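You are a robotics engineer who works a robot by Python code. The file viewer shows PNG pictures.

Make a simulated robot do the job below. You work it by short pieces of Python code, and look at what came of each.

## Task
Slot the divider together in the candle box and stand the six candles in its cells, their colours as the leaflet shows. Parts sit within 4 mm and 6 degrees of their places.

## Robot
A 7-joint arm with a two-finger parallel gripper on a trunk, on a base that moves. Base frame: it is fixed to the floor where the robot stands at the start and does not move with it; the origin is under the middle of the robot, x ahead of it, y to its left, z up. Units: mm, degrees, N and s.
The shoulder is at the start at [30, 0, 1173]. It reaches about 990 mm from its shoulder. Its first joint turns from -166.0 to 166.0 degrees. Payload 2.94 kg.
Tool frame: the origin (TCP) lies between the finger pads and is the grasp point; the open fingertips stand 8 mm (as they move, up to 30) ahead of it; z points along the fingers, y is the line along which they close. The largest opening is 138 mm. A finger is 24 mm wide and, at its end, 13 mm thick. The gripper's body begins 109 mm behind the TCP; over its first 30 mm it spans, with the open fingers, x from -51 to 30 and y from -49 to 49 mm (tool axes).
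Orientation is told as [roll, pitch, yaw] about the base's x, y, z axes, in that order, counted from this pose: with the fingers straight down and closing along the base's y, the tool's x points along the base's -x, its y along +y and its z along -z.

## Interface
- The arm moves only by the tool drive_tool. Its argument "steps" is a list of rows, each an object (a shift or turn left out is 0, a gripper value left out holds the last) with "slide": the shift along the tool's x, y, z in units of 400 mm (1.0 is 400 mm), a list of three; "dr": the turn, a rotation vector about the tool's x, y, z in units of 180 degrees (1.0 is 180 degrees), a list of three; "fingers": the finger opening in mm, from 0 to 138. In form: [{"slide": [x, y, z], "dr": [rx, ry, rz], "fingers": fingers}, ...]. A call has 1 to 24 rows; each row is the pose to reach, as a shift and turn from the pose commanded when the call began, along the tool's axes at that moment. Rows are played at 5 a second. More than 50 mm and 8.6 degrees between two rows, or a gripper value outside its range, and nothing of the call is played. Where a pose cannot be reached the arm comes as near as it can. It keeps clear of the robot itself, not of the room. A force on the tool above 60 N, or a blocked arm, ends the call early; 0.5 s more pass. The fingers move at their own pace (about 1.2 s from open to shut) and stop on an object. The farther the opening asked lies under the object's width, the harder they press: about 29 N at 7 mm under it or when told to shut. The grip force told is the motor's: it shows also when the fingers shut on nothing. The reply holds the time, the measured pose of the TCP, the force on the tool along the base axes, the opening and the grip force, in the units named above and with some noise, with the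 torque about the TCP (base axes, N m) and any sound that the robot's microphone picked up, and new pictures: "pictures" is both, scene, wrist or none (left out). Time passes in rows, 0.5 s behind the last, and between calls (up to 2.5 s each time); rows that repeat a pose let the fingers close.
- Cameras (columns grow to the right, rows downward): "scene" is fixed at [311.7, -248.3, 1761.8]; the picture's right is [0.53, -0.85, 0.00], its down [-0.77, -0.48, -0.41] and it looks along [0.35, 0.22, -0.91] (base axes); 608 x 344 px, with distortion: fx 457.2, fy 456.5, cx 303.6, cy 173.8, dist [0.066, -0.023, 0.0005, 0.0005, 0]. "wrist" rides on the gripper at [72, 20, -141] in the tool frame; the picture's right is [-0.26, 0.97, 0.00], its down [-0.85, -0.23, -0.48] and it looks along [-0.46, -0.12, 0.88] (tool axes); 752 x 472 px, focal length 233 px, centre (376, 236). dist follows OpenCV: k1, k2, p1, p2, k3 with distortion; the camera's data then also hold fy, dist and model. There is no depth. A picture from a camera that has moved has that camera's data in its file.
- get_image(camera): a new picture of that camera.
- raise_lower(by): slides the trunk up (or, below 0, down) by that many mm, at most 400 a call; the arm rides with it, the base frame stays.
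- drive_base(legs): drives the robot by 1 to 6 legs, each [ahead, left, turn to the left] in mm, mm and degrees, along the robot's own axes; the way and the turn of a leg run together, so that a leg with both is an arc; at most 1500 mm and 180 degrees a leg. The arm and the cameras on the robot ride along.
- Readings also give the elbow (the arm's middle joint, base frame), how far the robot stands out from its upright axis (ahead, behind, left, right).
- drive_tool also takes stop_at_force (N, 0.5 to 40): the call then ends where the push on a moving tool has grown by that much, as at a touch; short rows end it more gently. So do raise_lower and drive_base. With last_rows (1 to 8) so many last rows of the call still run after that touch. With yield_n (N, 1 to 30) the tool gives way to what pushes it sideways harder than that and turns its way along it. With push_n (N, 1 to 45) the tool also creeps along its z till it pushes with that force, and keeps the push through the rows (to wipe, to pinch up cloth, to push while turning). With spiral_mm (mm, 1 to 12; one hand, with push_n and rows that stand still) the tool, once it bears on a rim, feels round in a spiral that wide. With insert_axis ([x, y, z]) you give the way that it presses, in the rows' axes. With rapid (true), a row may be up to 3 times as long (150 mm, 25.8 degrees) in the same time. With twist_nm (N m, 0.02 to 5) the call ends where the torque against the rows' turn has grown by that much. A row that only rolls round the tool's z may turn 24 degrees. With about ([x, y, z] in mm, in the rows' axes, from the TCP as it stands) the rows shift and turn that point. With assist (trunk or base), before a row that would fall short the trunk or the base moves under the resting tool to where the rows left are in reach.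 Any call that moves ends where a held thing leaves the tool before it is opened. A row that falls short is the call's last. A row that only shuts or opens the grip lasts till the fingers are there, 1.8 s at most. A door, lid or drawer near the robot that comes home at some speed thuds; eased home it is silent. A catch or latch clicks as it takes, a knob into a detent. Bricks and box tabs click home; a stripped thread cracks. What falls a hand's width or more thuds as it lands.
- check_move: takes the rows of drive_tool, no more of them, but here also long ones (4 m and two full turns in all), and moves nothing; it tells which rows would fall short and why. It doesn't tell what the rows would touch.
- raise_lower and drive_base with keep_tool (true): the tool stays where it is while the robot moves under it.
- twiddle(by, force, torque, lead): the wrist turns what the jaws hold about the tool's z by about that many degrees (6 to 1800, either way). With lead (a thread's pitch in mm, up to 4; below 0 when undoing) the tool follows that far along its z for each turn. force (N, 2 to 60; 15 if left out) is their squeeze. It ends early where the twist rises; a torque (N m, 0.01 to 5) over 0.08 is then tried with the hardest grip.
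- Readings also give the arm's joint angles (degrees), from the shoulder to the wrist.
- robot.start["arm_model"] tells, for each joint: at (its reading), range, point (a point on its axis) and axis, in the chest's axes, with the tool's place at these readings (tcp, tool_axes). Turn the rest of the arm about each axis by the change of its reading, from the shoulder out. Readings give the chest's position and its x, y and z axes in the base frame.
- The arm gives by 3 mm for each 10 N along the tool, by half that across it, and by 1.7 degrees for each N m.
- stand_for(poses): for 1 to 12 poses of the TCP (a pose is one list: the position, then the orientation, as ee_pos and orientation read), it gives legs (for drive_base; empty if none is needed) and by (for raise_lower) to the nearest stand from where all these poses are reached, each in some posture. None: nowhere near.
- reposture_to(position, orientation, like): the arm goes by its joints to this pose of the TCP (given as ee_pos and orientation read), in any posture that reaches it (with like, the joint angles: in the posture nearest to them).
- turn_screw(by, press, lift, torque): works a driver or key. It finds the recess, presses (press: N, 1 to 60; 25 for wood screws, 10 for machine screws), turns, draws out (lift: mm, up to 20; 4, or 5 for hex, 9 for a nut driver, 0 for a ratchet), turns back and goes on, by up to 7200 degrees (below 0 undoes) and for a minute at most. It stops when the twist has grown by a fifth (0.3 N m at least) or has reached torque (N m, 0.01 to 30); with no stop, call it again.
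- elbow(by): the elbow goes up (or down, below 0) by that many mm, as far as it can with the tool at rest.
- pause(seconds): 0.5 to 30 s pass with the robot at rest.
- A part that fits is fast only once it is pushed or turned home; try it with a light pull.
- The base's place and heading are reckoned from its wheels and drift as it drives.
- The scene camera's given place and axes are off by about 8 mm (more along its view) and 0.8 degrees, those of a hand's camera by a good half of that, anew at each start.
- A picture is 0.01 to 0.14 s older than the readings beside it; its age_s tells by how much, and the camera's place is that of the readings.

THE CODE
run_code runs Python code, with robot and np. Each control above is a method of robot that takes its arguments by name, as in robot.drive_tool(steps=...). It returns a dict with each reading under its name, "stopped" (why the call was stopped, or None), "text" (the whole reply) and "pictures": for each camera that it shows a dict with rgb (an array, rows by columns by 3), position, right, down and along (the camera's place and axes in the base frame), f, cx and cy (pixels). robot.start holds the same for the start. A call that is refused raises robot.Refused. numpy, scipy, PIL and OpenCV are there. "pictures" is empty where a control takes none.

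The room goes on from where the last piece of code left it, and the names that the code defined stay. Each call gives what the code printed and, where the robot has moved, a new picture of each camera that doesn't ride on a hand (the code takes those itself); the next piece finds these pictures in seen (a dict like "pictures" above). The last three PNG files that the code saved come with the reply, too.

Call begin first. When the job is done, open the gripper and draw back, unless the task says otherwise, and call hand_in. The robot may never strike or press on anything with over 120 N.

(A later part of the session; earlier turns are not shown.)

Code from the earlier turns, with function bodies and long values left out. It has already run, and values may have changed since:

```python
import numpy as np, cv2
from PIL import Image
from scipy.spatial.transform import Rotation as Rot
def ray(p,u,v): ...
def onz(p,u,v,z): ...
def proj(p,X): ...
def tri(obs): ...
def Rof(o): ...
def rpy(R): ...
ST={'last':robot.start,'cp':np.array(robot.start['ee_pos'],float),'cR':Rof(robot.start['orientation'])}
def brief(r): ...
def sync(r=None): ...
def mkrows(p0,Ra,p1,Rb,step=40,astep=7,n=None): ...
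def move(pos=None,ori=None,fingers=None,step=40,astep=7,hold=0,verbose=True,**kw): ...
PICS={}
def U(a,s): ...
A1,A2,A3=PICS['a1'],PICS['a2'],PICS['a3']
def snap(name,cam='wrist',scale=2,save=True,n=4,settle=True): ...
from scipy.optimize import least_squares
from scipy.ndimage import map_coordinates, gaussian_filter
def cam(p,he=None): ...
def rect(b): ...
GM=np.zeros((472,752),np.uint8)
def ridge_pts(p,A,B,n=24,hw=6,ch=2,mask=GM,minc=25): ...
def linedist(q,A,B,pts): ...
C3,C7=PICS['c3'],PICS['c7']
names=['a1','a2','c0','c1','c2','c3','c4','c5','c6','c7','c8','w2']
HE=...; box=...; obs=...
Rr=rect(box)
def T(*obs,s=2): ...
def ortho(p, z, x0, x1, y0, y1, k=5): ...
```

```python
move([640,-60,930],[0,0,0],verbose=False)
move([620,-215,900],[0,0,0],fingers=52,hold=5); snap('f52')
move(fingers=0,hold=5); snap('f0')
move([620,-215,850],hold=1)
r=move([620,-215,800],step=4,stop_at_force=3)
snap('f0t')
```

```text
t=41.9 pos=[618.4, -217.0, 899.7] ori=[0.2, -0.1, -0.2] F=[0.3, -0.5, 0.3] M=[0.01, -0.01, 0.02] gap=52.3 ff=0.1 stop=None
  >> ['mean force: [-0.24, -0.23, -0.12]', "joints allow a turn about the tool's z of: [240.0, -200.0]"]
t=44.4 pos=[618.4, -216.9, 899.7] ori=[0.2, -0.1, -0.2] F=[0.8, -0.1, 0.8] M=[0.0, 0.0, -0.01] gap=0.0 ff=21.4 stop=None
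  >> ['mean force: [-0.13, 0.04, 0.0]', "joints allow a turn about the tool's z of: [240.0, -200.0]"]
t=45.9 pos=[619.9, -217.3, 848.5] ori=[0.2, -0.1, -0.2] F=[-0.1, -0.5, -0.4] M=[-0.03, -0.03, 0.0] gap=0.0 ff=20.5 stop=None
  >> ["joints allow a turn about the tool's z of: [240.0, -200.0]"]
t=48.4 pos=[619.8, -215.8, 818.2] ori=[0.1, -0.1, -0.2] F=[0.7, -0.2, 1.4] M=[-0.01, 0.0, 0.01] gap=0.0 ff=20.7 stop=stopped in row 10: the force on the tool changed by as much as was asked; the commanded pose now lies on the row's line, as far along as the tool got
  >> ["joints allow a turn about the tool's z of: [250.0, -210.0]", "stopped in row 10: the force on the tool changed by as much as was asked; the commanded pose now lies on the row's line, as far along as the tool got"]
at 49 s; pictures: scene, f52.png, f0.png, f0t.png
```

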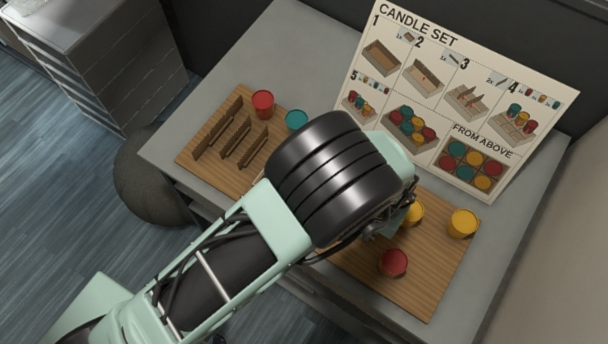

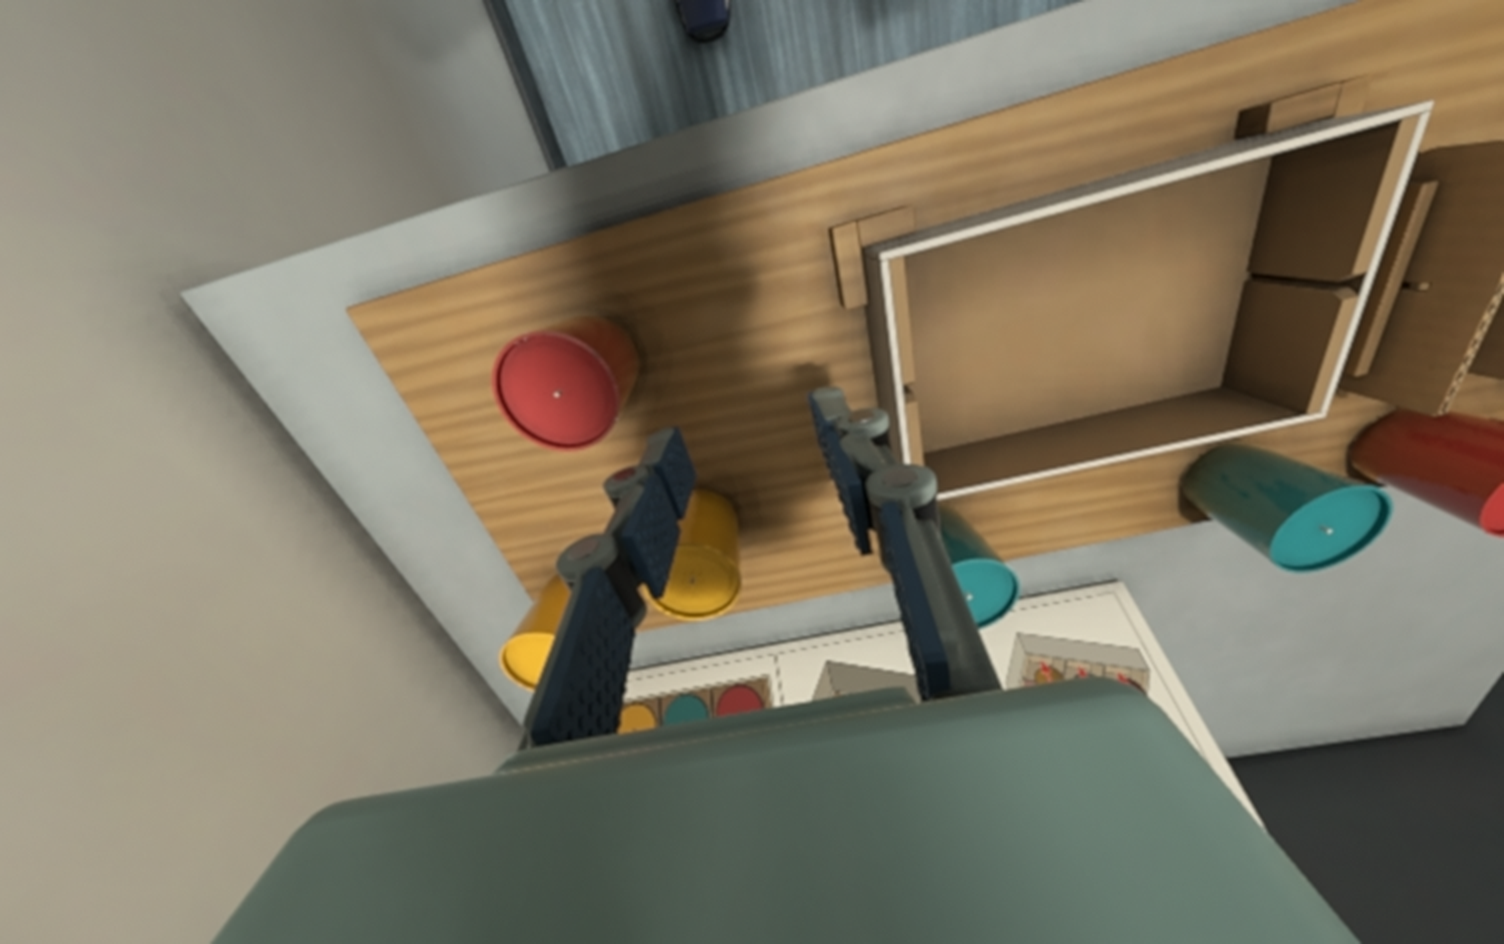

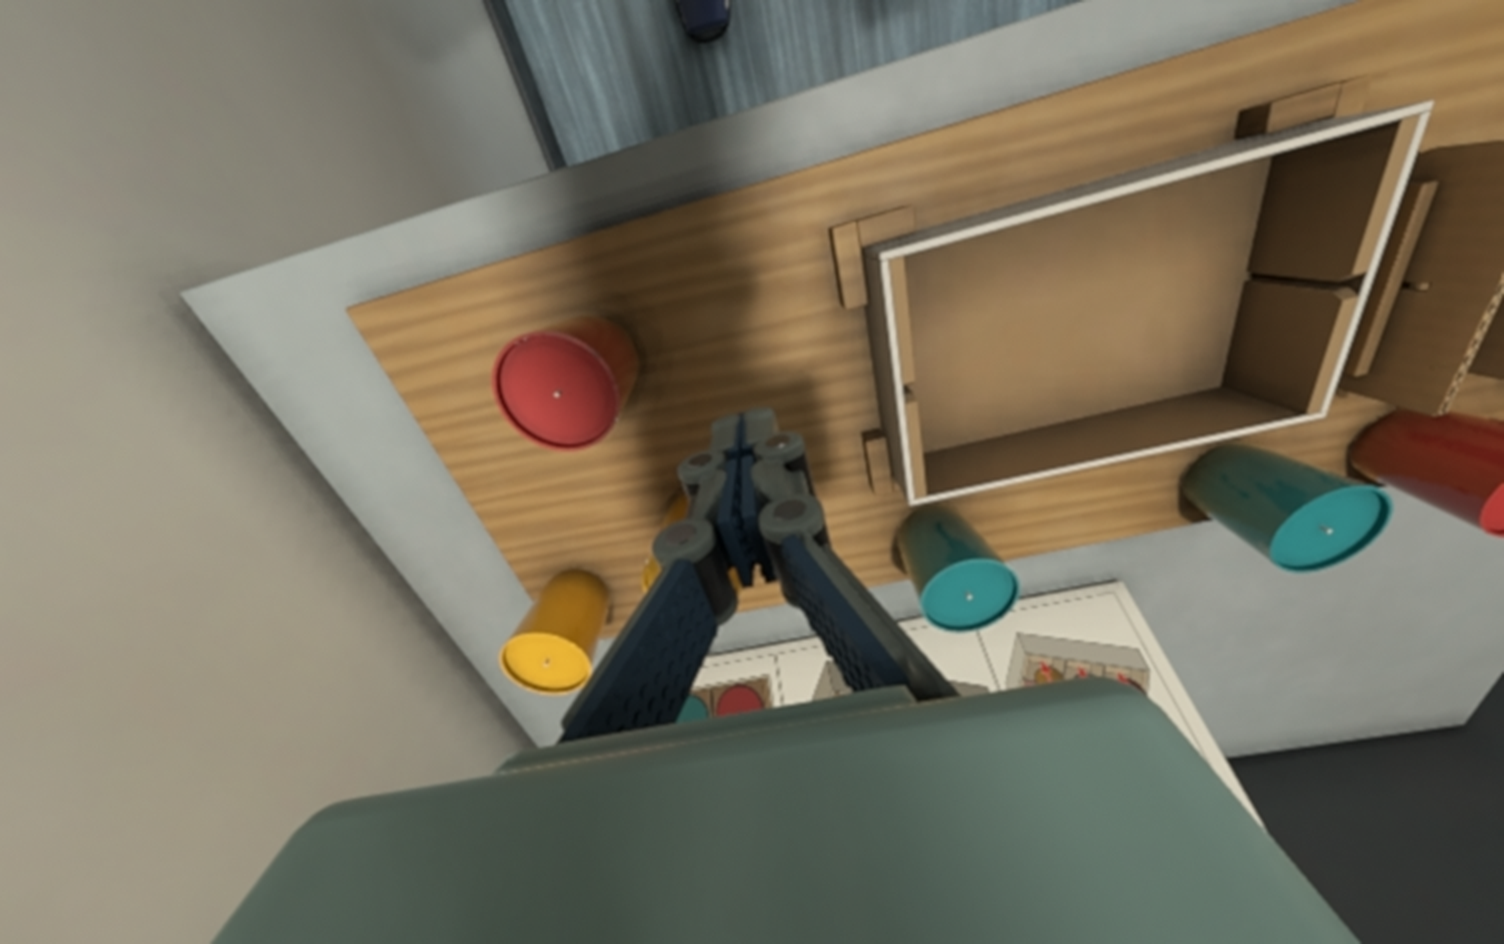

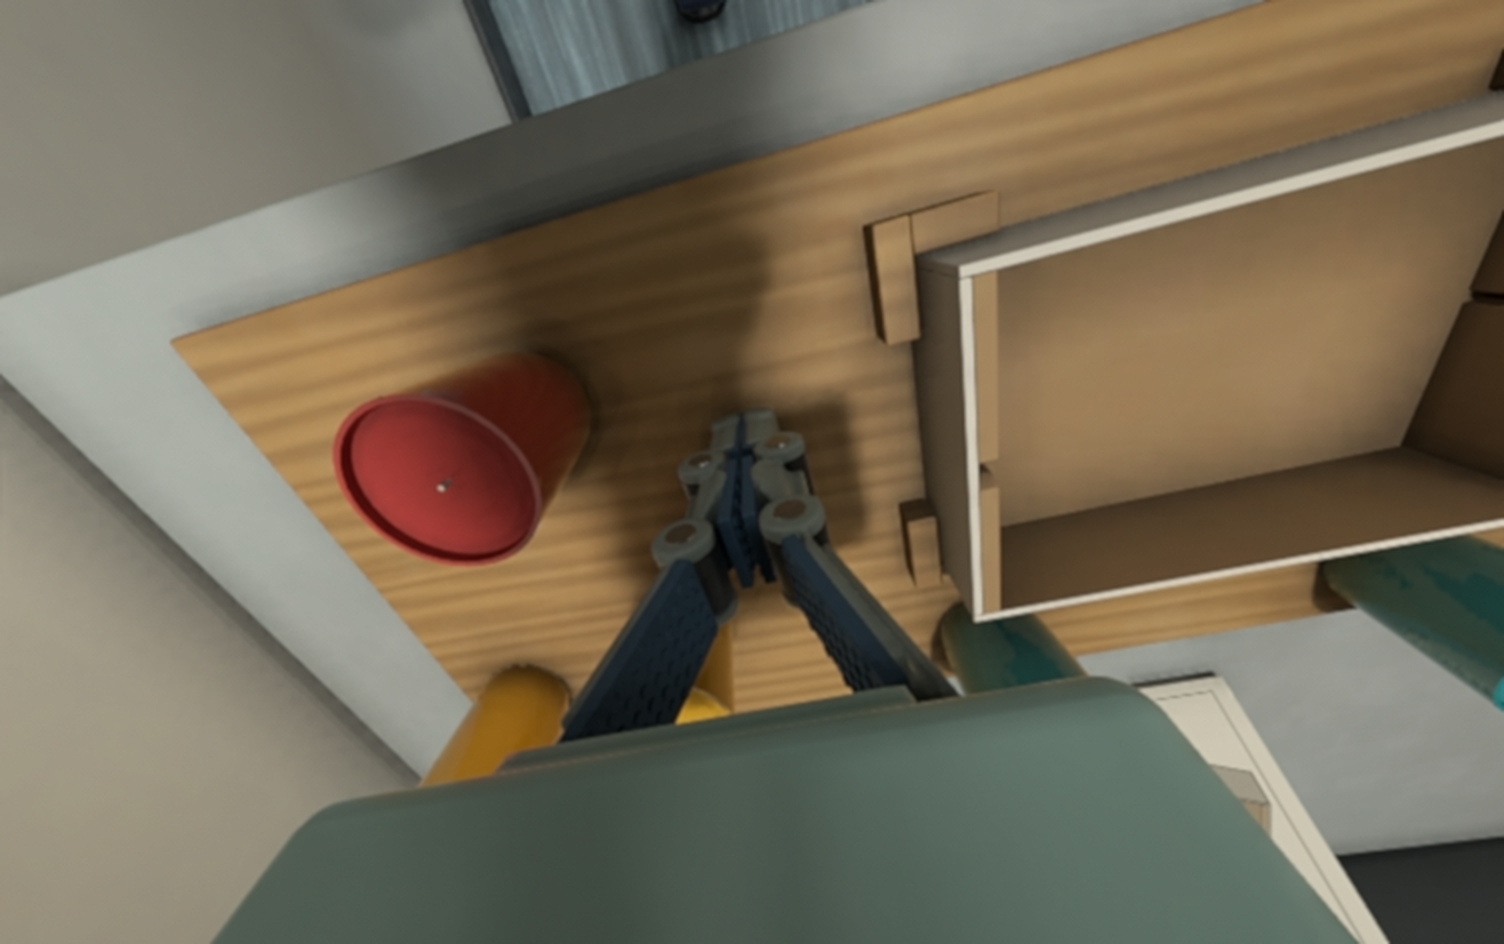

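```python
def meas(): 
    r=ST['last']; return np.array(r['ee_pos']),Rof(r['orientation'])
def rel(d,**kw): return move(ST['cp']+np.array(d,float),**kw)
def goto(pos,ori=None,tol=0.4,it=4,verbose=True,**kw):
    pos=np.array(pos,float); Rt=ST['cR'] if ori is None else Rof(ori)
    pm,Rm=meas()
    r=move(ST['cp']+(pos-pm),Rt@Rm.T@ST['cR'] if ori is not None else None,verbose=False,hold=1,**kw)
    for i in range(it):
        if r['stopped']: break
        pm,Rm=meas(); e=pos-pm; ea=Rot.from_matrix(Rt@Rm.T).magnitude()*57.3 if ori is not None else 0
        if np.linalg.norm(e)<tol and ea<0.2: break
        r=move(ST['cp']+e,Rt@Rm.T@ST['cR'] if ori is not None else None,verbose=False,hold=1)
    if verbose: print(brief(r))
    return r
print(robot.pause(seconds=1)['mean force'])
rel([0,0,20]); move(fingers=50,hold=4)
r=rel([0,0,-25],step=2,stop_at_force=3); print(robot.pause(seconds=1)['text'][:200])
snap('f50t',save=False)
rel([0,0,80])
def tool2base(p,X): return p['tcp']+np.atleast_2d(X)@Rof(p['ori']).T
def onplane_tool(p,uv,ax,val,s=2,he=None):
    o,d=ray(cam(p,he),*U(uv,s)); R=Rof(p['ori']); o=R.T@(o-p['tcp']); d=R.T@d
    return o+d*(val-o[ax])/d[ax]
for he in (np.zeros(7),HE):
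    print('he',he)
    p=PICS['c3']
    for uv,y in [((940,383),69),((945,441),69),((561,479),-69),((587,525),-69)]: print(onplane_tool(p,uv,1,y,he=he))
    print('shut',onplane_tool(PICS['f0'],(742,414),0,12,he=he),'52:',onplane_tool(PICS['f52'],(810,395),0,12,he=he),onplane_tool(PICS['f52'],(679,429),0,12,he=he))
    R=Rof(p['ori']); print('cam in tool',R.T@(cam(p,he)['position']-p['tcp']))
```

```text
[-0.17, -0.04, 0.23]
t=50.7 pos=[618.0, -214.8, 839.2] ori=[0.2, -0.1, -0.2] F=[0.0, 1.0, 1.0] M=[-0.01, -0.04, 0.01] gap=0.0 ff=20.7 stop=None
  >> ["joints allow a turn about the tool's z of: [240.0, -200.0]"]
t=52.3 pos=[618.9, -214.9, 838.2] ori=[0.2, -0.1, -0.2] F=[0.5, 0.7, -1.5] M=[0.01, -0.02, -0.02] gap=49.8 ff=0.1 stop=None
  >> ['mean force: [0.05, -0.13, 0.3]', "joints allow a turn about the tool's z of: [240.0, -200.0]"]
t=55.0 pos=[618.7, -215.2, 821.6] ori=[0.1, -0.1, -0.2] F=[0.5, 0.2, 0.4] M=[0.01, -0.02, 0.04] gap=49.8 ff=0.1 stop=stopped in row 11: the force on the tool changed by as much as was asked; the commanded pose now lies on the row's line, as far along as the tool got
  >> ["joints allow a turn about the tool's z of: [250.0, -210.0]", "stopped in row 11: the force on the tool changed by as much as was asked; the commanded pose now lies on the row's line, as far along as the tool got"]
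clock: 56.0
ee_pos: [618.7, -215.2, 821.6]
orientation: [0.2, -0.1, -0.2]
wrist_force: [0.8, -0.1, 1.0]
mean force: [0.17, 0.2, 0.34]
moment: [-0.05, 0.01, -0.03]
finger_gap: 49.8
finger_force: 0.0
jo
t=57.3 pos=[619.1, -216.2, 901.1] ori=[0.1, -0.2, -0.2] F=[0.3, 0.3, 0.3] M=[0.01, -0.01, -0.04] gap=49.8 ff=0.1 stop=None
  >> ["joints allow a turn about the tool's z of: [240.0, -200.0]"]
he [0. 0. 0. 0. 0. 0. 0.]
[10.22 69.   10.23]
[-11.59  69.    10.09]
[  9.9  -69.    10.42]
[-12.05 -69.    11.33]
shut [12.   -0.93 20.  ] 52: [12.   25.02 21.26] [ 12.   -25.75  21.31]
cam in tool [  72.14   21.23 -140.24]
he [ 0.78  2.65 -7.95  0.1   0.04  0.06 -0.61]
[13.84 69.   -3.31]
[-7.31 69.   -3.46]
[ 10.81 -69.     3.88]
[-11.46 -69.     4.77]
shut [12.   -0.11 16.09] 52: [12.   26.67 17.32] [ 12.   -25.74  17.55]
cam in tool [  73.31   22.35 -148.49]
at 57 s; pictures: scene
```

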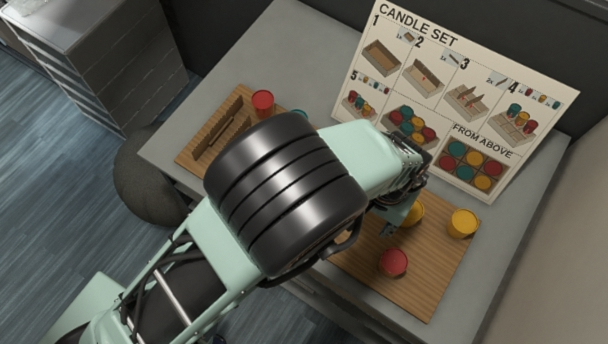

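```python
names=['a1','a2','c0','c1','c2','c3','c4','c5','c6','c7','c8','w2','f52','f0t']
Rr=rect(box); obs=[]
for nm in names:
    for k in range(4):
        pts=ridge_pts(PICS[nm],Rr[k],Rr[(k+1)%4],hw=6,mask=GM if nm[0]!='f' else (np.arange(472)[:,None]>335)*np.ones((1,752)))
        if len(pts)>3: obs.append((nm,k,pts))
tips=[((940,383),1,1),((945,441),-1,1),((561,479),1,-1),((587,525),-1,-1)]
def res(x):
    Rr=rect(x[:6]); he=np.r_[x[6:12],0]; cs={nm:cam(PICS[nm],he) for nm in names}
    p=PICS['c3']
    ft=[(proj(cs['c3'],tool2base(p,[sx*x[12],sy*69.05,8]))[0]-np.array(U(uv,2)))*2 for uv,sx,sy in tips]
    return np.concatenate([linedist(cs[nm],Rr[k],Rr[(k+1)%4],pts)*.25 for nm,k,pts in obs]+[x[6:9]/4*.5,x[9:12]/.5*.5]+ft)
s=least_squares(res,np.r_[box,HE[:6],11.]); print(s.x,s.fun[-8:]/2)
box=s.x[:6]; HE=np.r_[s.x[6:12],0]; Rr=rect(box)
for nm,k,pts in obs:
    e=linedist(cam(PICS[nm]),Rr[k],Rr[(k+1)%4],pts); print(nm,k,round(np.median(e),2),end=' | ')
print(); p=PICS['c3'];R=Rof(p['ori']); print('cam in tool',R.T@(cam(p)['position']-p['tcp']))
print('board FL',T(('c8',(429,65)),('a3',(980,539)),('w2',(1262,99)),('c3',(368,554))))
print('board FR',T(('c3',(1370,330)),('a1',(155,272)),('w2',(469,323)),('f52',(347,309)),('f0t',(172,342))))
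print('long front top',T(('a2',(862,38)),('a3',(961,534)),('c3',(350,552)),('c8',(483,150))))
print('long back top',T(('a2',(926,481)),('a3',(615,602)),('c3',(83,230)),('a1',(1292,377))))
print('shut',onplane_tool(PICS['f0'],(742,414),0,s.x[12]),'52:',onplane_tool(PICS['f52'],(810,395),0,s.x[12]),onplane_tool(PICS['f52'],(679,429),0,s.x[12]))
```

```text
[631.78 -52.46 839.7   -0.89 119.92 192.43  -0.33   1.17  -3.65   0.31
   0.18  -0.02  10.96] [-1.46  0.64 -1.47  0.42 -0.25 -0.06 -0.76  0.55]
a1 0 0.8 | a1 1 0.88 | a1 2 -0.46 | a1 3 -1.19 | a2 0 -0.03 | a2 1 0.63 | a2 2 1.39 | a2 3 -0.16 | c0 0 -0.97 | c0 1 -1.81 | c0 3 2.18 | c1 0 -0.24 | c1 1 -1.04 | c1 2 0.4 | c1 3 0.73 | c2 0 -0.62 | c2 1 -1.46 | c2 2 1.8 | c2 3 1.11 | c3 0 0.07 | c3 1 0.91 | c3 2 1.25 | c3 3 0.13 | c4 0 -0.03 | c4 1 -0.14 | c4 2 0.96 | c4 3 0.28 | c5 0 0.66 | c5 1 0.09 | c5 2 -1.03 | c5 3 -0.89 | c6 1 0.64 | c6 2 -0.07 | c6 3 -0.92 | c7 0 0.24 | c7 1 0.59 | c7 2 0.33 | c7 3 -0.56 | c8 0 0.65 | c8 1 0.5 | c8 3 -0.04 | w2 0 0.83 | w2 1 0.8 | w2 2 -0.43 | w2 3 -0.7 | f52 0 -0.99 | f52 1 -1.18 | f52 2 -1.14 | f52 3 1.37 | f0t 1 -0.6 | f0t 2 -1.69 | f0t 3 0.59 | 
cam in tool [  72.9    21.09 -144.01]
board FL (array([537.99, 248.14, 789.41]), [1.4, 1.5, 1.3, 1.2])
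board FR (array([ 527.24, -407.38,  791.74]), [0.5, 1.4, 0.7, 0.9, 0.8])
long front top (array([564.93, 203.34, 835.77]), [1.2, 1.1, 1.0, 1.4])
long back top (array([746.85, 200.88, 836.  ]), [0.5, 1.2, 1.1, 0.7])
shut [10.96 -1.16 23.49] 52: [10.96 25.9  24.86] [ 10.96 -27.01  24.86]
at 57 s; pictures: none, as the robot has not moved
```

```python
def cam2(p,x):
    q=cam(p,np.r_[x[:6],x[6]]); q['cx']=376+x[7]; q['cy']=236+x[8]; return q
def undist(q,pts,k):
    d=(pts-[q['cx'],q['cy']])/q['f']; r2=(d**2).sum(1,keepdims=True); return d*(1-k*r2)*q['f']+[q['cx'],q['cy']]
for free in ([1,0,0,0],[0,1,1,0],[1,1,1,0],[1,1,1,1]):
  for wt in (0.01,2):
    fr=np.array(free)
    def res(x):
        Rr=rect(x[:6]); he=np.r_[x[6:12],x[13:16]*fr[:3]]; cs={nm:cam2(PICS[nm],he) for nm in names}; k1=x[16]*fr[3]
        p=PICS['c3']
        ft=[(proj(cs['c3'],tool2base(p,[sx*x[12],sy*69.05,8]))[0]-undist(cs['c3'],np.array([U(uv,2)]),k1)[0])*wt for uv,sx,sy in tips]
        return np.concatenate([linedist(cs[nm],Rr[k],Rr[(k+1)%4],undist(cs[nm],pts,k1))*.25 for nm,k,pts in obs]+[x[6:9]/4*.5,x[9:12]/.5*.5,x[13:]*.01]+ft)
    s=least_squares(res,np.r_[box,HE[:6],11.,0,0,0,0]); print(free,wt,np.round(s.x,3).tolist(),'rms',np.sqrt(np.mean(s.fun[:-18]**2))*4,s.fun[-8:]/wt)
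```

```text
[1, 0, 0, 0] 0.01 [631.723, -52.23, 843.401, -0.909, 119.992, 192.275, 1.408, 1.422, -6.441, 0.019, -0.023, -0.142, 11.12, -0.547, 0.0, 0.0, 0.0] rms 0.5261794669538735 [-5.04  0.   -4.92 -0.38  0.33 -1.99 -0.25 -1.52]
[1, 0, 0, 0] 2 [631.752, -52.49, 839.896, -0.881, 119.948, 192.57, -0.298, 1.028, -1.947, 0.263, 0.172, -0.018, 10.954, -1.003, 0.0, 0.0, 0.0] rms 0.8755728188598519 [-1.4   0.62 -1.47  0.41 -0.25 -0.05 -0.71  0.52]
[0, 1, 1, 0] 0.01 [631.737, -52.236, 843.187, -0.909, 120.013, 192.228, 0.918, 1.529, -7.357, 0.025, -0.07, -0.145, 11.125, -0.0, -0.76, 0.14, 0.0] rms 0.5224271742608025 [-4.89  0.01 -4.78 -0.36  0.41 -1.97 -0.23 -1.48]
[0, 1, 1, 0] 2 [631.763, -52.498, 839.596, -0.885, 120.096, 192.568, -1.749, 1.168, -3.703, 0.368, -0.036, -0.037, 10.973, -0.0, -2.73, -0.294, 0.0] rms 0.8405689665553414 [-1.12  0.56 -1.24  0.4  -0.06 -0.15 -0.71  0.46]
[1, 1, 1, 0] 0.01 [631.728, -52.244, 843.481, -0.911, 120.035, 192.315, 1.062, 1.503, -6.684, 0.069, -0.06, -0.138, 11.124, -0.448, -0.548, -0.205, 0.0] rms 0.5195875661844483 [-4.97 -0.11 -4.86 -0.49  0.45 -2.1  -0.18 -1.63]
[1, 1, 1, 0] 2 [631.75, -52.505, 839.698, -0.885, 120.115, 192.632, -1.648, 1.052, -3.085, 0.387, -0.025, -0.032, 10.972, -0.349, -2.561, -0.528, 0.0] rms 0.8397810009012099 [-1.12  0.55 -1.24  0.39 -0.08 -0.14 -0.71  0.45]
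[1, 1, 1, 1] 0.01 [631.726, -52.244, 843.521, -0.912, 120.025, 192.322, 1.075, 1.499, -6.657, 0.068, -0.063, -0.139, 11.123, -0.451, -0.551, -0.218, -0.0] rms 0.5194189966328728 [-4.97 -0.12 -4.86 -0.5   0.44 -2.11 -0.19 -1.64]
[1, 1, 1, 1] 2 [631.747, -52.505, 839.744, -0.887, 120.102, 192.638, -1.64, 1.035, -3.072, 0.38, -0.029, -0.032, 10.972, -0.348, -2.57, -0.523, -0.0] rms 0.8397015711379758 [-1.12  0.55 -1.24  0.39 -0.08 -0.14 -0.71  0.45]
at 57 s; pictures: none, as the robot has not moved
```

```python
def fmean(r): return np.array(r.get('mean force',r['wrist_force']))
def creep(d,n,fmax,hold=3,ax=None,quiet=False):
    for i in range(n):
        r=rel(d,hold=hold,verbose=False); f=fmean(r)
        if not quiet: print(r['ee_pos'],r['orientation'],f,r['moment'],r['finger_gap'],r['stopped'] or '', [l for l in r['text'].split('\n') if 'sound' in l or 'click' in l or 'heard' in l] or '')
        if r['stopped'] or np.linalg.norm(f)>fmax: break
    return r
goto([620,-215,825],[0,0,0])
creep([0,0,-1],14,3)
rel([0,0,12]); move(fingers=0,hold=5); goto([620,-215,821],[0,0,0])
creep([0,0,-1],14,3)
snap('f0t2',save=False)
rel([0,0,80])
```

```text
t=60.1 pos=[616.9, -218.2, 824.3] ori=[0.3, 0.0, -0.3] F=[0.2, 0.4, -0.7] M=[-0.04, -0.02, -0.01] gap=49.8 ff=0.0 stop=None
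[618.7, -217.9, 824.9] [0.3, 0.0, -0.3] [-0.05  0.12 -0.05] [-0.02, -0.01, -0.04] 49.8  
[619.4, -216.7, 823.5] [0.3, 0.0, -0.3] [-0.01 -0.21  0.01] [-0.01, 0.01, -0.01] 49.8  
[619.5, -216.4, 822.9] [0.3, 0.0, -0.3] [-0.06  0.06 -0.06] [-0.02, 0.02, -0.01] 49.8  
[619.4, -216.3, 822.4] [0.2, 0.0, -0.3] [-0.68  0.    1.41] [0.0, 0.02, -0.01] 49.3  
[618.4, -216.8, 821.8] [0.0, 0.0, -0.3] [-0.4   0.49  5.4 ] [-0.04, 0.01, 0.02] 49.3  
t=65.2 pos=[618.0, -216.9, 831.4] ori=[0.0, 0.0, -0.3] F=[0.1, 0.5, 0.4] M=[0.01, 0.01, -0.04] gap=49.6 ff=0.0 stop=None
  >> ["joints allow a turn about the tool's z of: [250.0, -200.0]"]
t=66.9 pos=[618.1, -216.9, 831.2] ori=[0.1, 0.0, -0.3] F=[-0.1, 0.7, -0.1] M=[0.02, 0.0, 0.0] gap=0.1 ff=21.3 stop=None
  >> ['mean force: [0.09, -0.04, 0.17]', "joints allow a turn about the tool's z of: [250.0, -200.0]"]
t=69.9 pos=[619.0, -215.2, 821.3] ori=[0.1, -0.1, 0.1] F=[-1.2, -0.4, 0.7] M=[-0.04, -0.03, -0.02] gap=0.1 ff=20.3 stop=None
[618.8, -215.1, 821.2] [0.1, -0.1, 0.1] [-0.11 -0.06 -0.15] [-0.02, -0.03, -0.01] 0.1  
[620.3, -214.2, 819.1] [0.1, -0.1, 0.1] [ 0.37 -0.09  0.15] [-0.03, -0.02, -0.04] 0.1  
[619.1, -214.6, 818.3] [0.1, -0.1, 0.1] [0.21 0.04 0.08] [0.01, 0.0, 0.0] 0.1  
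[619.1, -214.5, 818.2] [0.1, -0.1, 0.1] [-0.08  0.03  2.36] [0.03, 0.01, 0.04] 0.1  
[619.1, -214.5, 818.2] [0.1, -0.1, 0.1] [-0.4   0.24  5.05] [0.01, 0.05, -0.01] 0.1  
t=75.9 pos=[617.8, -213.2, 896.5] ori=[0.1, -0.1, 0.1] F=[0.1, 0.6, -0.3] M=[0.0, 0.04, -0.01] gap=0.1 ff=21.4 stop=None
  >> ["joints allow a turn about the tool's z of: [240.0, -200.0]"]
at 76 s; pictures: scene
```

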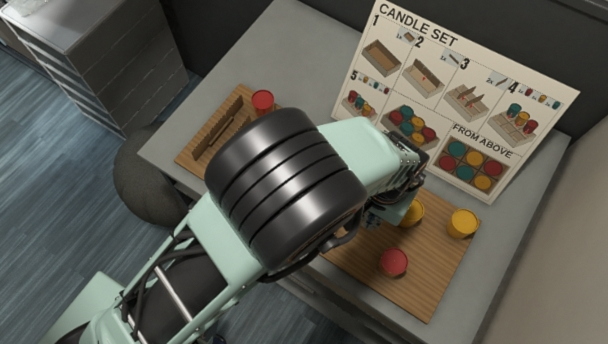

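```python
HE=np.array([1.408,1.422,-6.441,0.019,-0.023,-0.142,-0.547])
p=PICS['c5']; Rc=np.stack([p['right'],p['down'],p['along']],1)
HE[:3]+=Rc.T@np.array([0,0,-2.0])
box=np.array([631.72,-52.23,841.4,-0.91,120.0,192.3])
print('board FR',T(('c3',(1370,330)),('a1',(155,272)),('w2',(469,323)),('f52',(347,309)),('f0t',(172,342))))
print('board FL',T(('c8',(429,65)),('a3',(980,539)),('w2',(1262,99)),('c3',(368,554))))
print('long front top',T(('a2',(862,38)),('a3',(961,534)),('c3',(350,552)),('c8',(483,150))))
print('long back top',T(('a2',(926,481)),('a3',(615,602)),('c3',(83,230)),('a1',(1292,377))))
def goto(pos,ori=None,tol=0.6,it=6,verbose=True,trace=False,atol=0.3,**kw):
    pos=np.array(pos,float); Rt=ST['cR'] if ori is None else Rof(ori)
    pm,Rm=meas()
    far=np.linalg.norm(pos-pm)>15
    r=move(pos if far else ST['cp']+(pos-pm),(Rt if far else Rt@Rm.T@ST['cR']) if ori is not None else None,verbose=False,hold=2,**kw)
    for i in range(it):
        if r['stopped']: break
        pm,Rm=meas(); e=pos-pm; rv=Rot.from_matrix(Rt@Rm.T).as_rotvec(); ea=np.linalg.norm(rv)*57.3 if ori is not None else 0
        if trace: print('   e',e,round(ea,2))
        if np.linalg.norm(e)<tol and ea<atol: break
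        r=move(ST['cp']+0.6*e,Rot.from_rotvec(rv*.6).as_matrix()@ST['cR'] if ori is not None else None,verbose=False,hold=2)
    if verbose: print(brief(r))
    return r
move([640,60,930],[0,0,0],fingers=30,verbose=False)
goto([690,202,900],[0,0,-0.8],trace=True); snap('l1')
goto([656,202,880],[0,0,-0.8],trace=True); snap('l2')
Image.fromarray(np.hstack([ortho(PICS[n],837.5,550,765,180,225,5) for n in ('a2','c8','a3','c3','l1','l2')])).save('o.png')
```

```text
board FR (array([ 526.98, -409.2 ,  792.17]), [0.7, 1.1, 0.3, 0.5, 0.3])
board FL (array([538.  , 247.64, 792.  ]), [0.8, 0.9, 1.7, 1.5])
long front top (array([564.78, 203.77, 837.48]), [1.2, 0.2, 0.3, 1.2])
long back top (array([747.25, 202.36, 836.63]), [0.5, 1.2, 0.7, 0.7])
   e [0.8 0.3 0.3] 0.41
   e [ 0.8 -0.8  1.8] 0.28
   e [ 1.2 -0.3 -0.2] 0.22
   e [-1.3 -0.6  0.2] 0.54
   e [-1.1  1.1 -0.6] 0.24
   e [0.5 0.4 0.3] 0.24
t=83.4 pos=[689.4, 201.4, 899.6] ori=[0.2, -0.1, -0.8] F=[-0.6, 0.5, -1.0] M=[0.0, 0.01, -0.02] gap=29.8 ff=0.1 stop=None
   e [ 0.3 -0.8  1.5] 0.46
   e [1.1 0.2 1.5] 0.24
   e [-0.5  1.1 -0.5] 0.3
   e [ 0.7  0.6 -0.5] 0.3
   e [ 0.1 -2.4 -0.4] 0.51
   e [-0.3  1.1  0.7] 0.1
t=89.1 pos=[655.9, 202.0, 879.3] ori=[0.0, 0.0, -0.9] F=[0.0, -0.6, -0.4] M=[-0.03, 0.02, 0.0] gap=29.8 ff=0.1 stop=None
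at 90 s; pictures: scene, l1.png, l2.png, o.png
```

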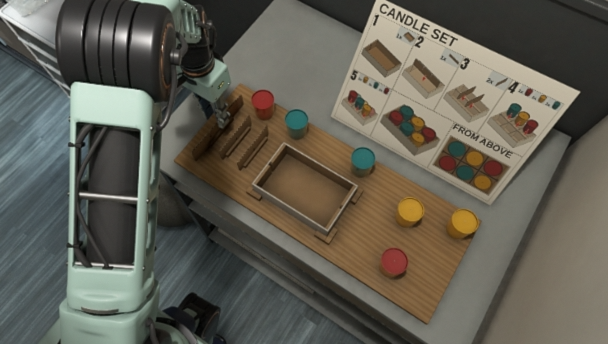

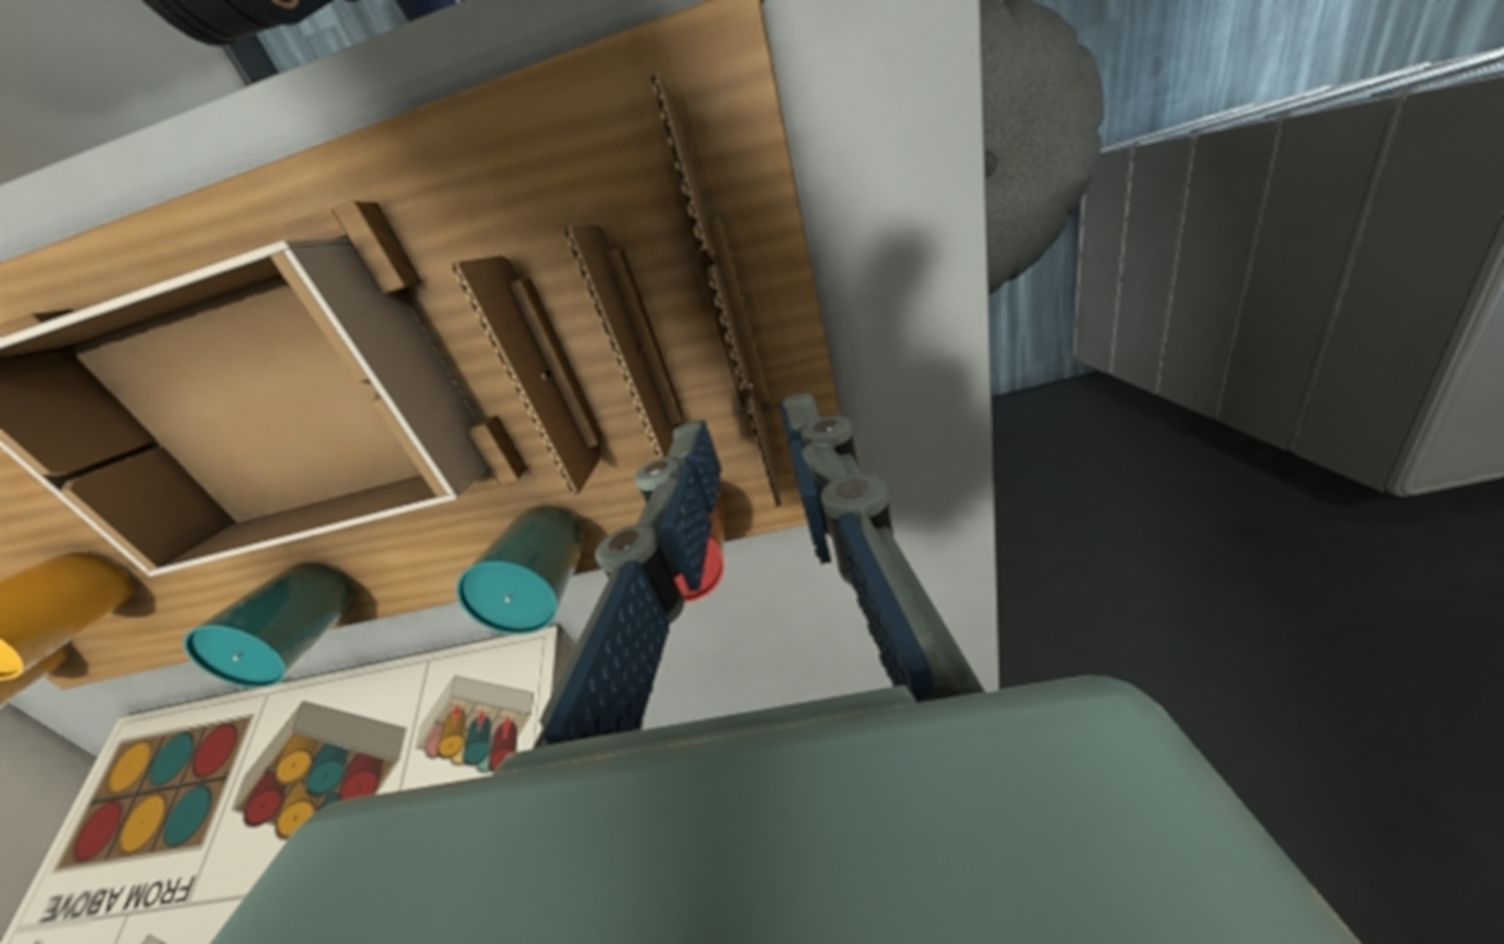

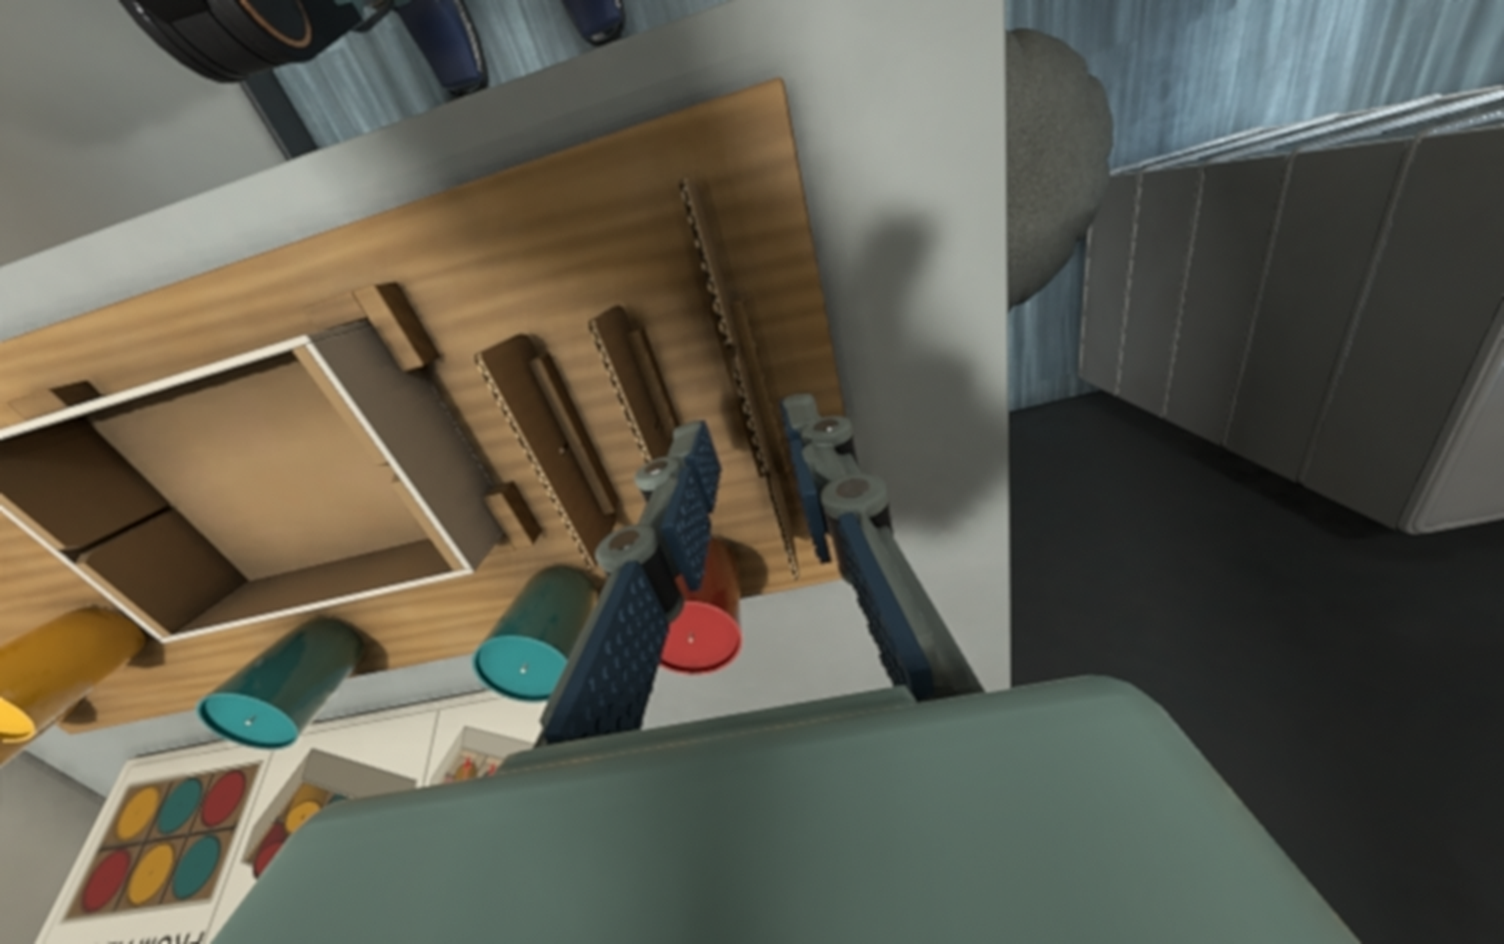

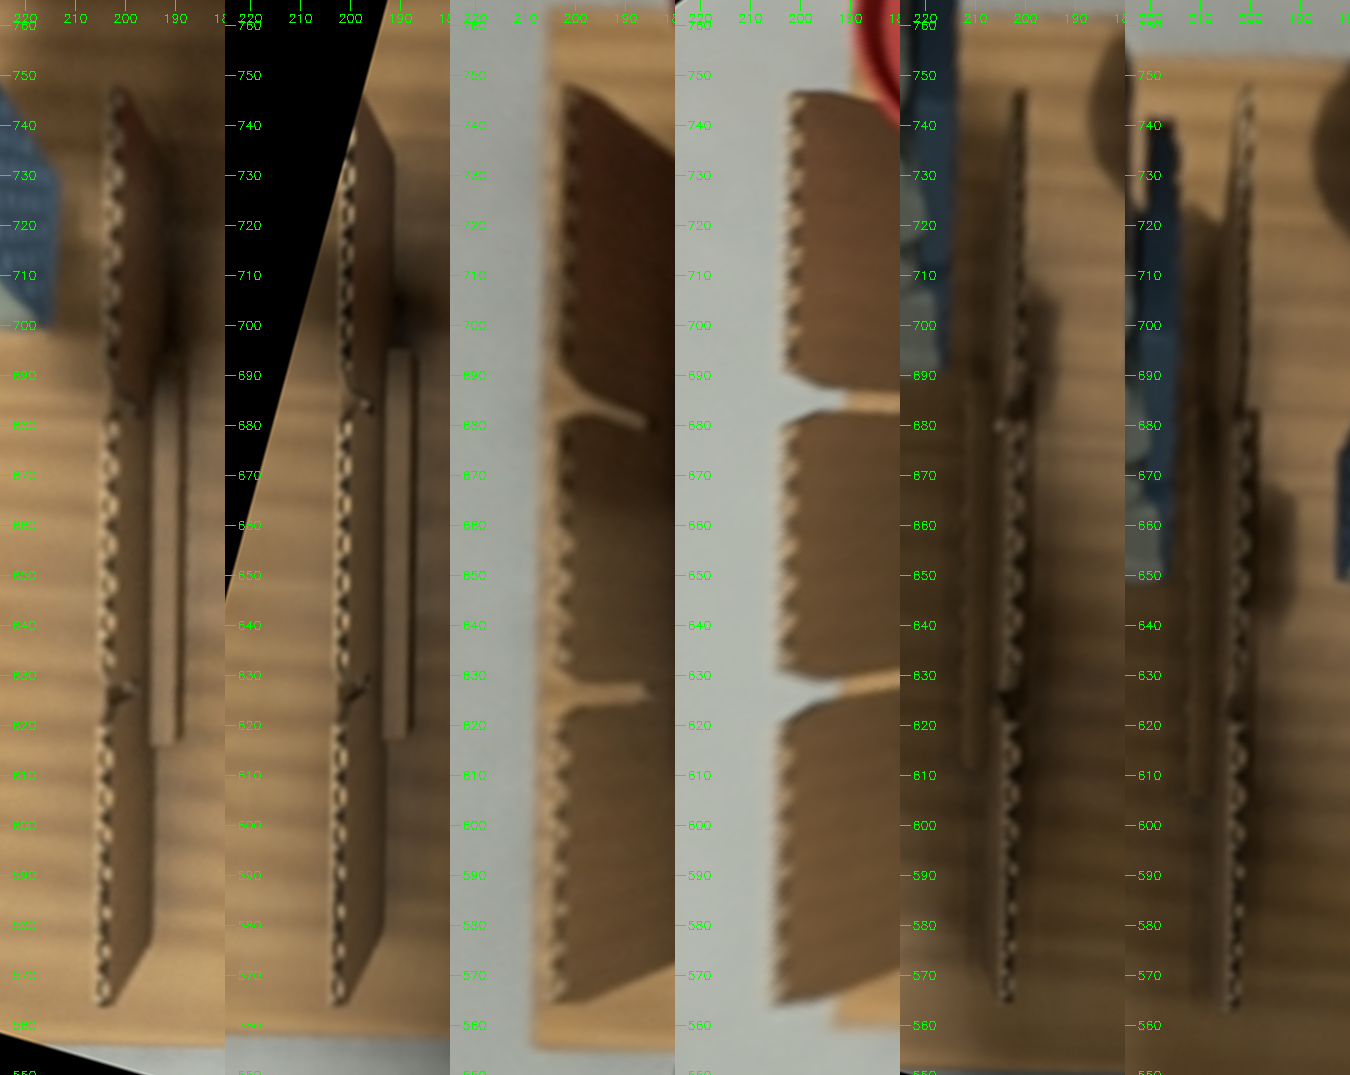

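```python
move(fingers=20,hold=2,verbose=False)
r=rel([0,0,-35],step=5,stop_at_force=4)
goto([655.8,202.2,843],[0,0,-0.85],trace=True)
snap('l3')
r=move(fingers=0,hold=5)
snap('l4')
```

```text
t=92.6 pos=[655.7, 202.0, 845.1] ori=[0.0, 0.0, -0.9] F=[0.5, -0.3, 0.5] M=[0.02, 0.01, -0.03] gap=20.4 ff=0.1 stop=None
  >> ["joints allow a turn about the tool's z of: [180.0, -250.0]"]
   e [ 0.1 -0.2 -0.7] 0.05
   e [ 0.  -0.3 -0.9] 0.11
   e [-0.6  0.6 -0.1] 0.05
   e [-0.7  0.5 -0.2] 0.11
   e [-0.3 -1.4  1. ] 0.05
   e [ 1.   0.9 -0.9] 0.15
t=97.5 pos=[654.3, 202.8, 843.9] ori=[0.0, 0.0, -0.9] F=[0.3, 0.1, -0.5] M=[-0.01, 0.01, -0.02] gap=20.4 ff=0.1 stop=None
t=99.8 pos=[654.3, 203.3, 844.1] ori=[0.2, 0.0, -0.3] F=[-0.4, 0.5, 0.0] M=[0.06, 0.02, -0.04] gap=2.6 ff=26.1 stop=None
  >> ['mean force: [0.05, 0.78, 0.06]', "joints allow a turn about the tool's z of: [180.0, -250.0]"]
at 100 s; pictures: scene, l3.png, l4.png
```

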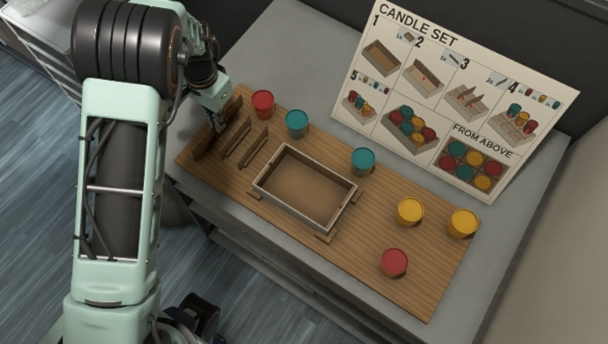

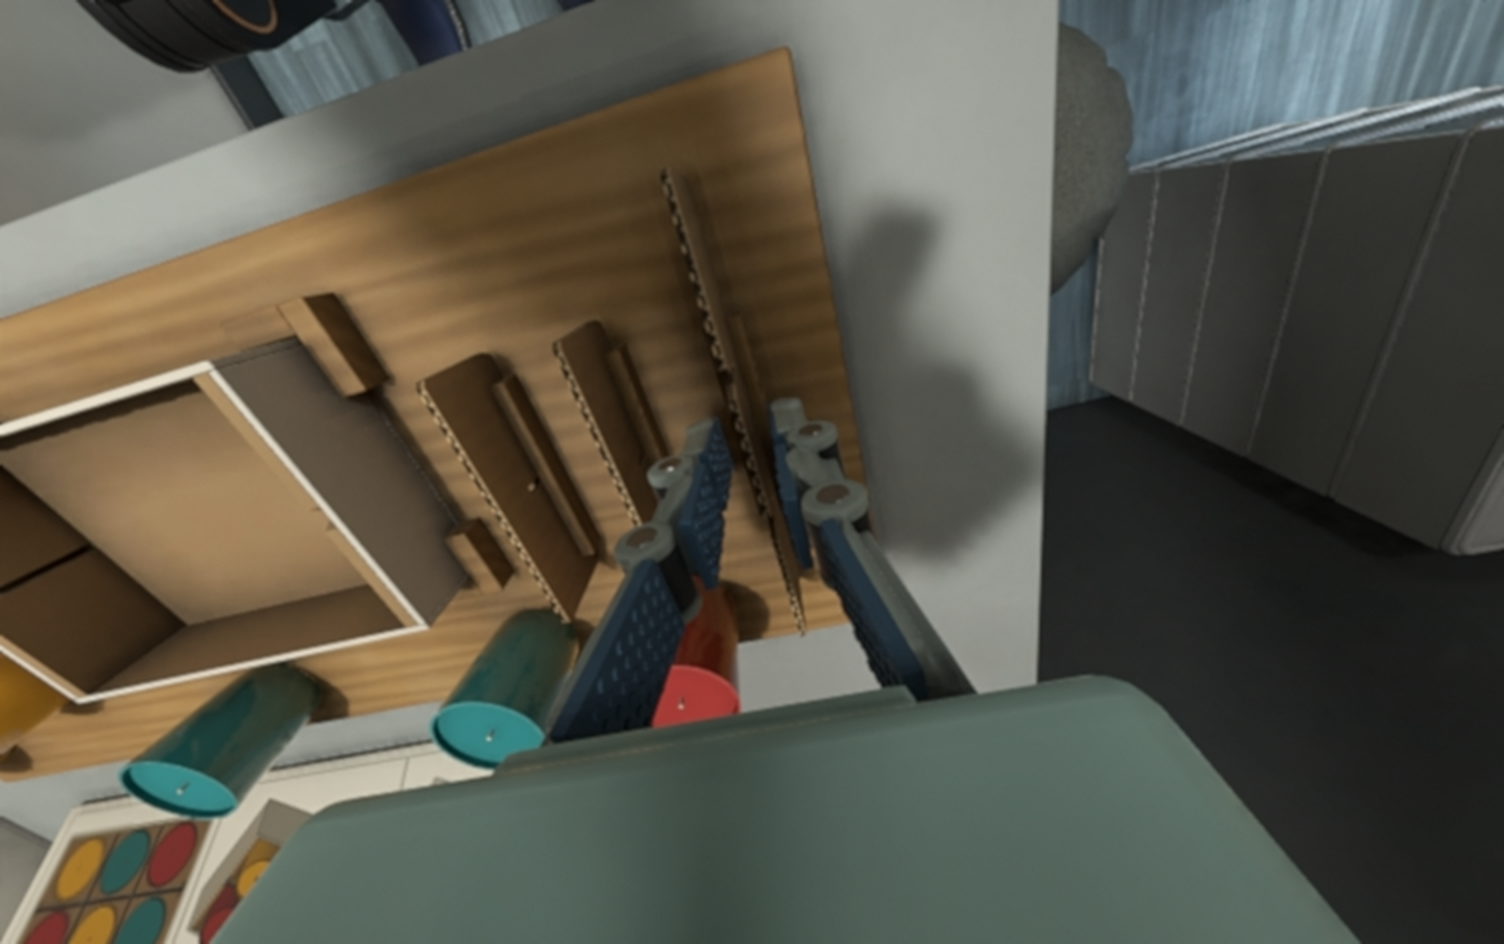

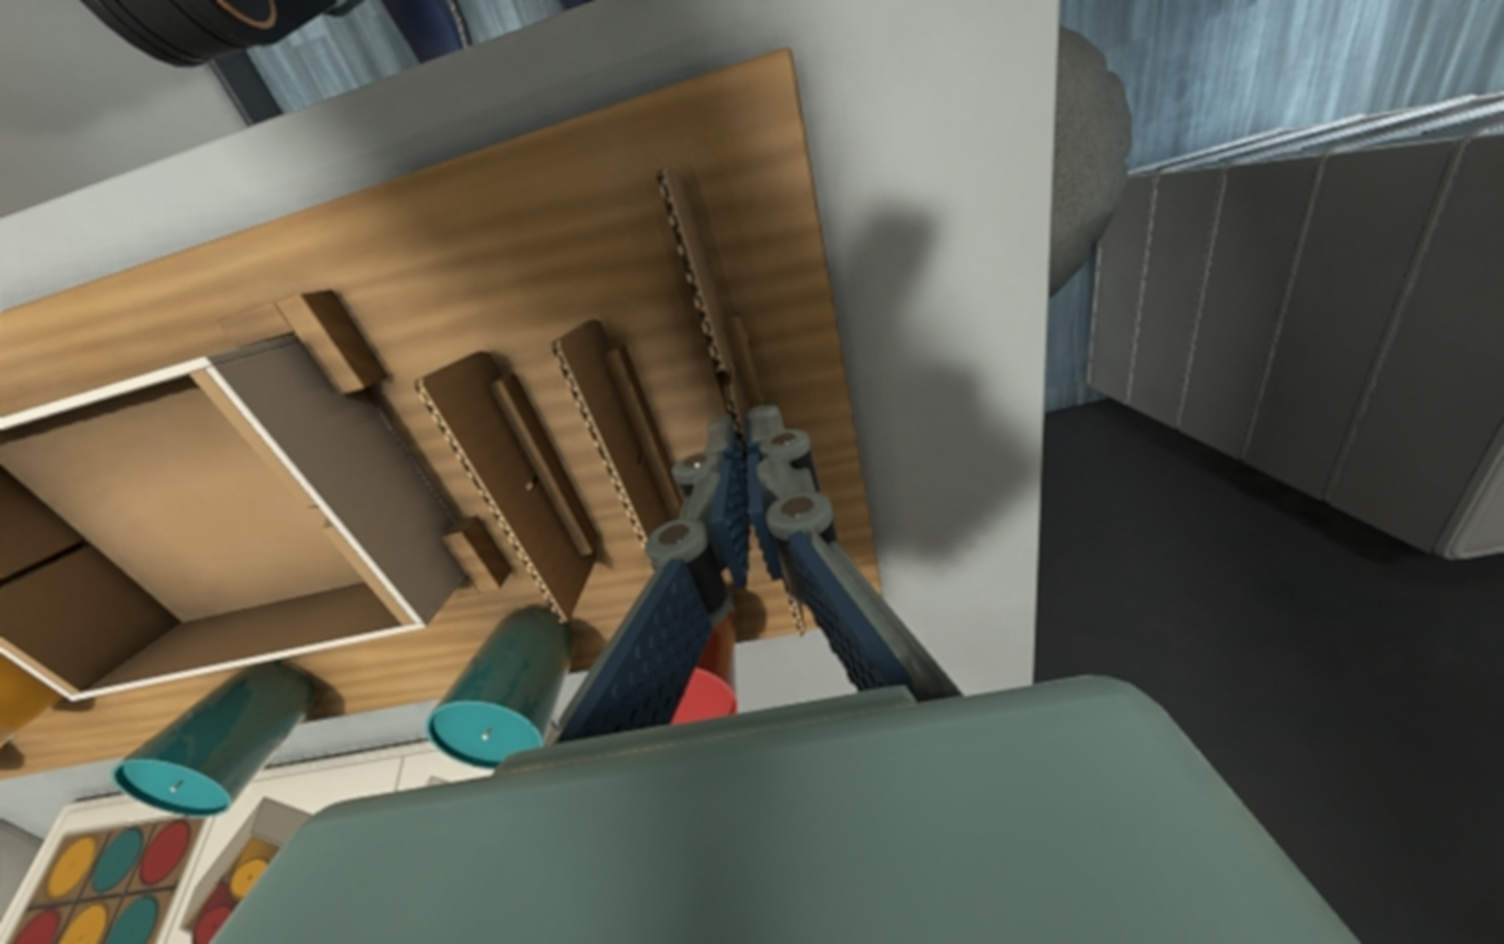

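```python
r=rel([0,0,25],step=4,stop_at_force=10)
if not r['stopped']:
    rel([0,0,70],step=20); snap('l5')
    move([631.7,-50.7,935],[0,0,-90.9],step=25,astep=6)
    goto([631.7,-50.7,905],[0,0,-90.9],trace=True)
    snap('l6')
```

```text
t=102.1 pos=[656.1, 201.7, 867.8] ori=[0.1, 0.0, -0.2] F=[0.0, 0.3, 0.5] M=[-0.01, 0.03, 0.03] gap=2.6 ff=26.2 stop=None
  >> ["joints allow a turn about the tool's z of: [180.0, -250.0]"]
t=103.4 pos=[655.1, 203.4, 935.2] ori=[0.1, 0.0, -0.3] F=[0.6, 0.1, -0.4] M=[-0.02, 0.04, -0.03] gap=2.6 ff=26.1 stop=None
  >> ["joints allow a turn about the tool's z of: [180.0, -250.0]"]
t=107.5 pos=[632.0, -51.0, 936.4] ori=[-0.1, -0.2, -90.6] F=[-0.1, 0.0, -0.2] M=[0.01, 0.03, 0.01] gap=2.6 ff=25.2 stop=None
  >> ["joints allow a turn about the tool's z of: [130.0, -320.0]"]
   e [-1.3 -0.6 -0.3] 0.5
   e [-1.  -0.3  0.5] 0.44
   e [ 0.6 -0.3 -0.3] 0.37
   e [ 1.5  0.2 -0.8] 0.3
   e [ 1.  -0.1 -0.4] 0.17
   e [0.6 0.4 0.2] 0.22
t=112.3 pos=[631.1, -51.1, 904.8] ori=[0.0, 0.1, -90.7] F=[0.0, -0.2, 0.3] M=[-0.03, -0.02, -0.01] gap=2.6 ff=25.8 stop=None
at 113 s; pictures: scene, l5.png, l6.png
```

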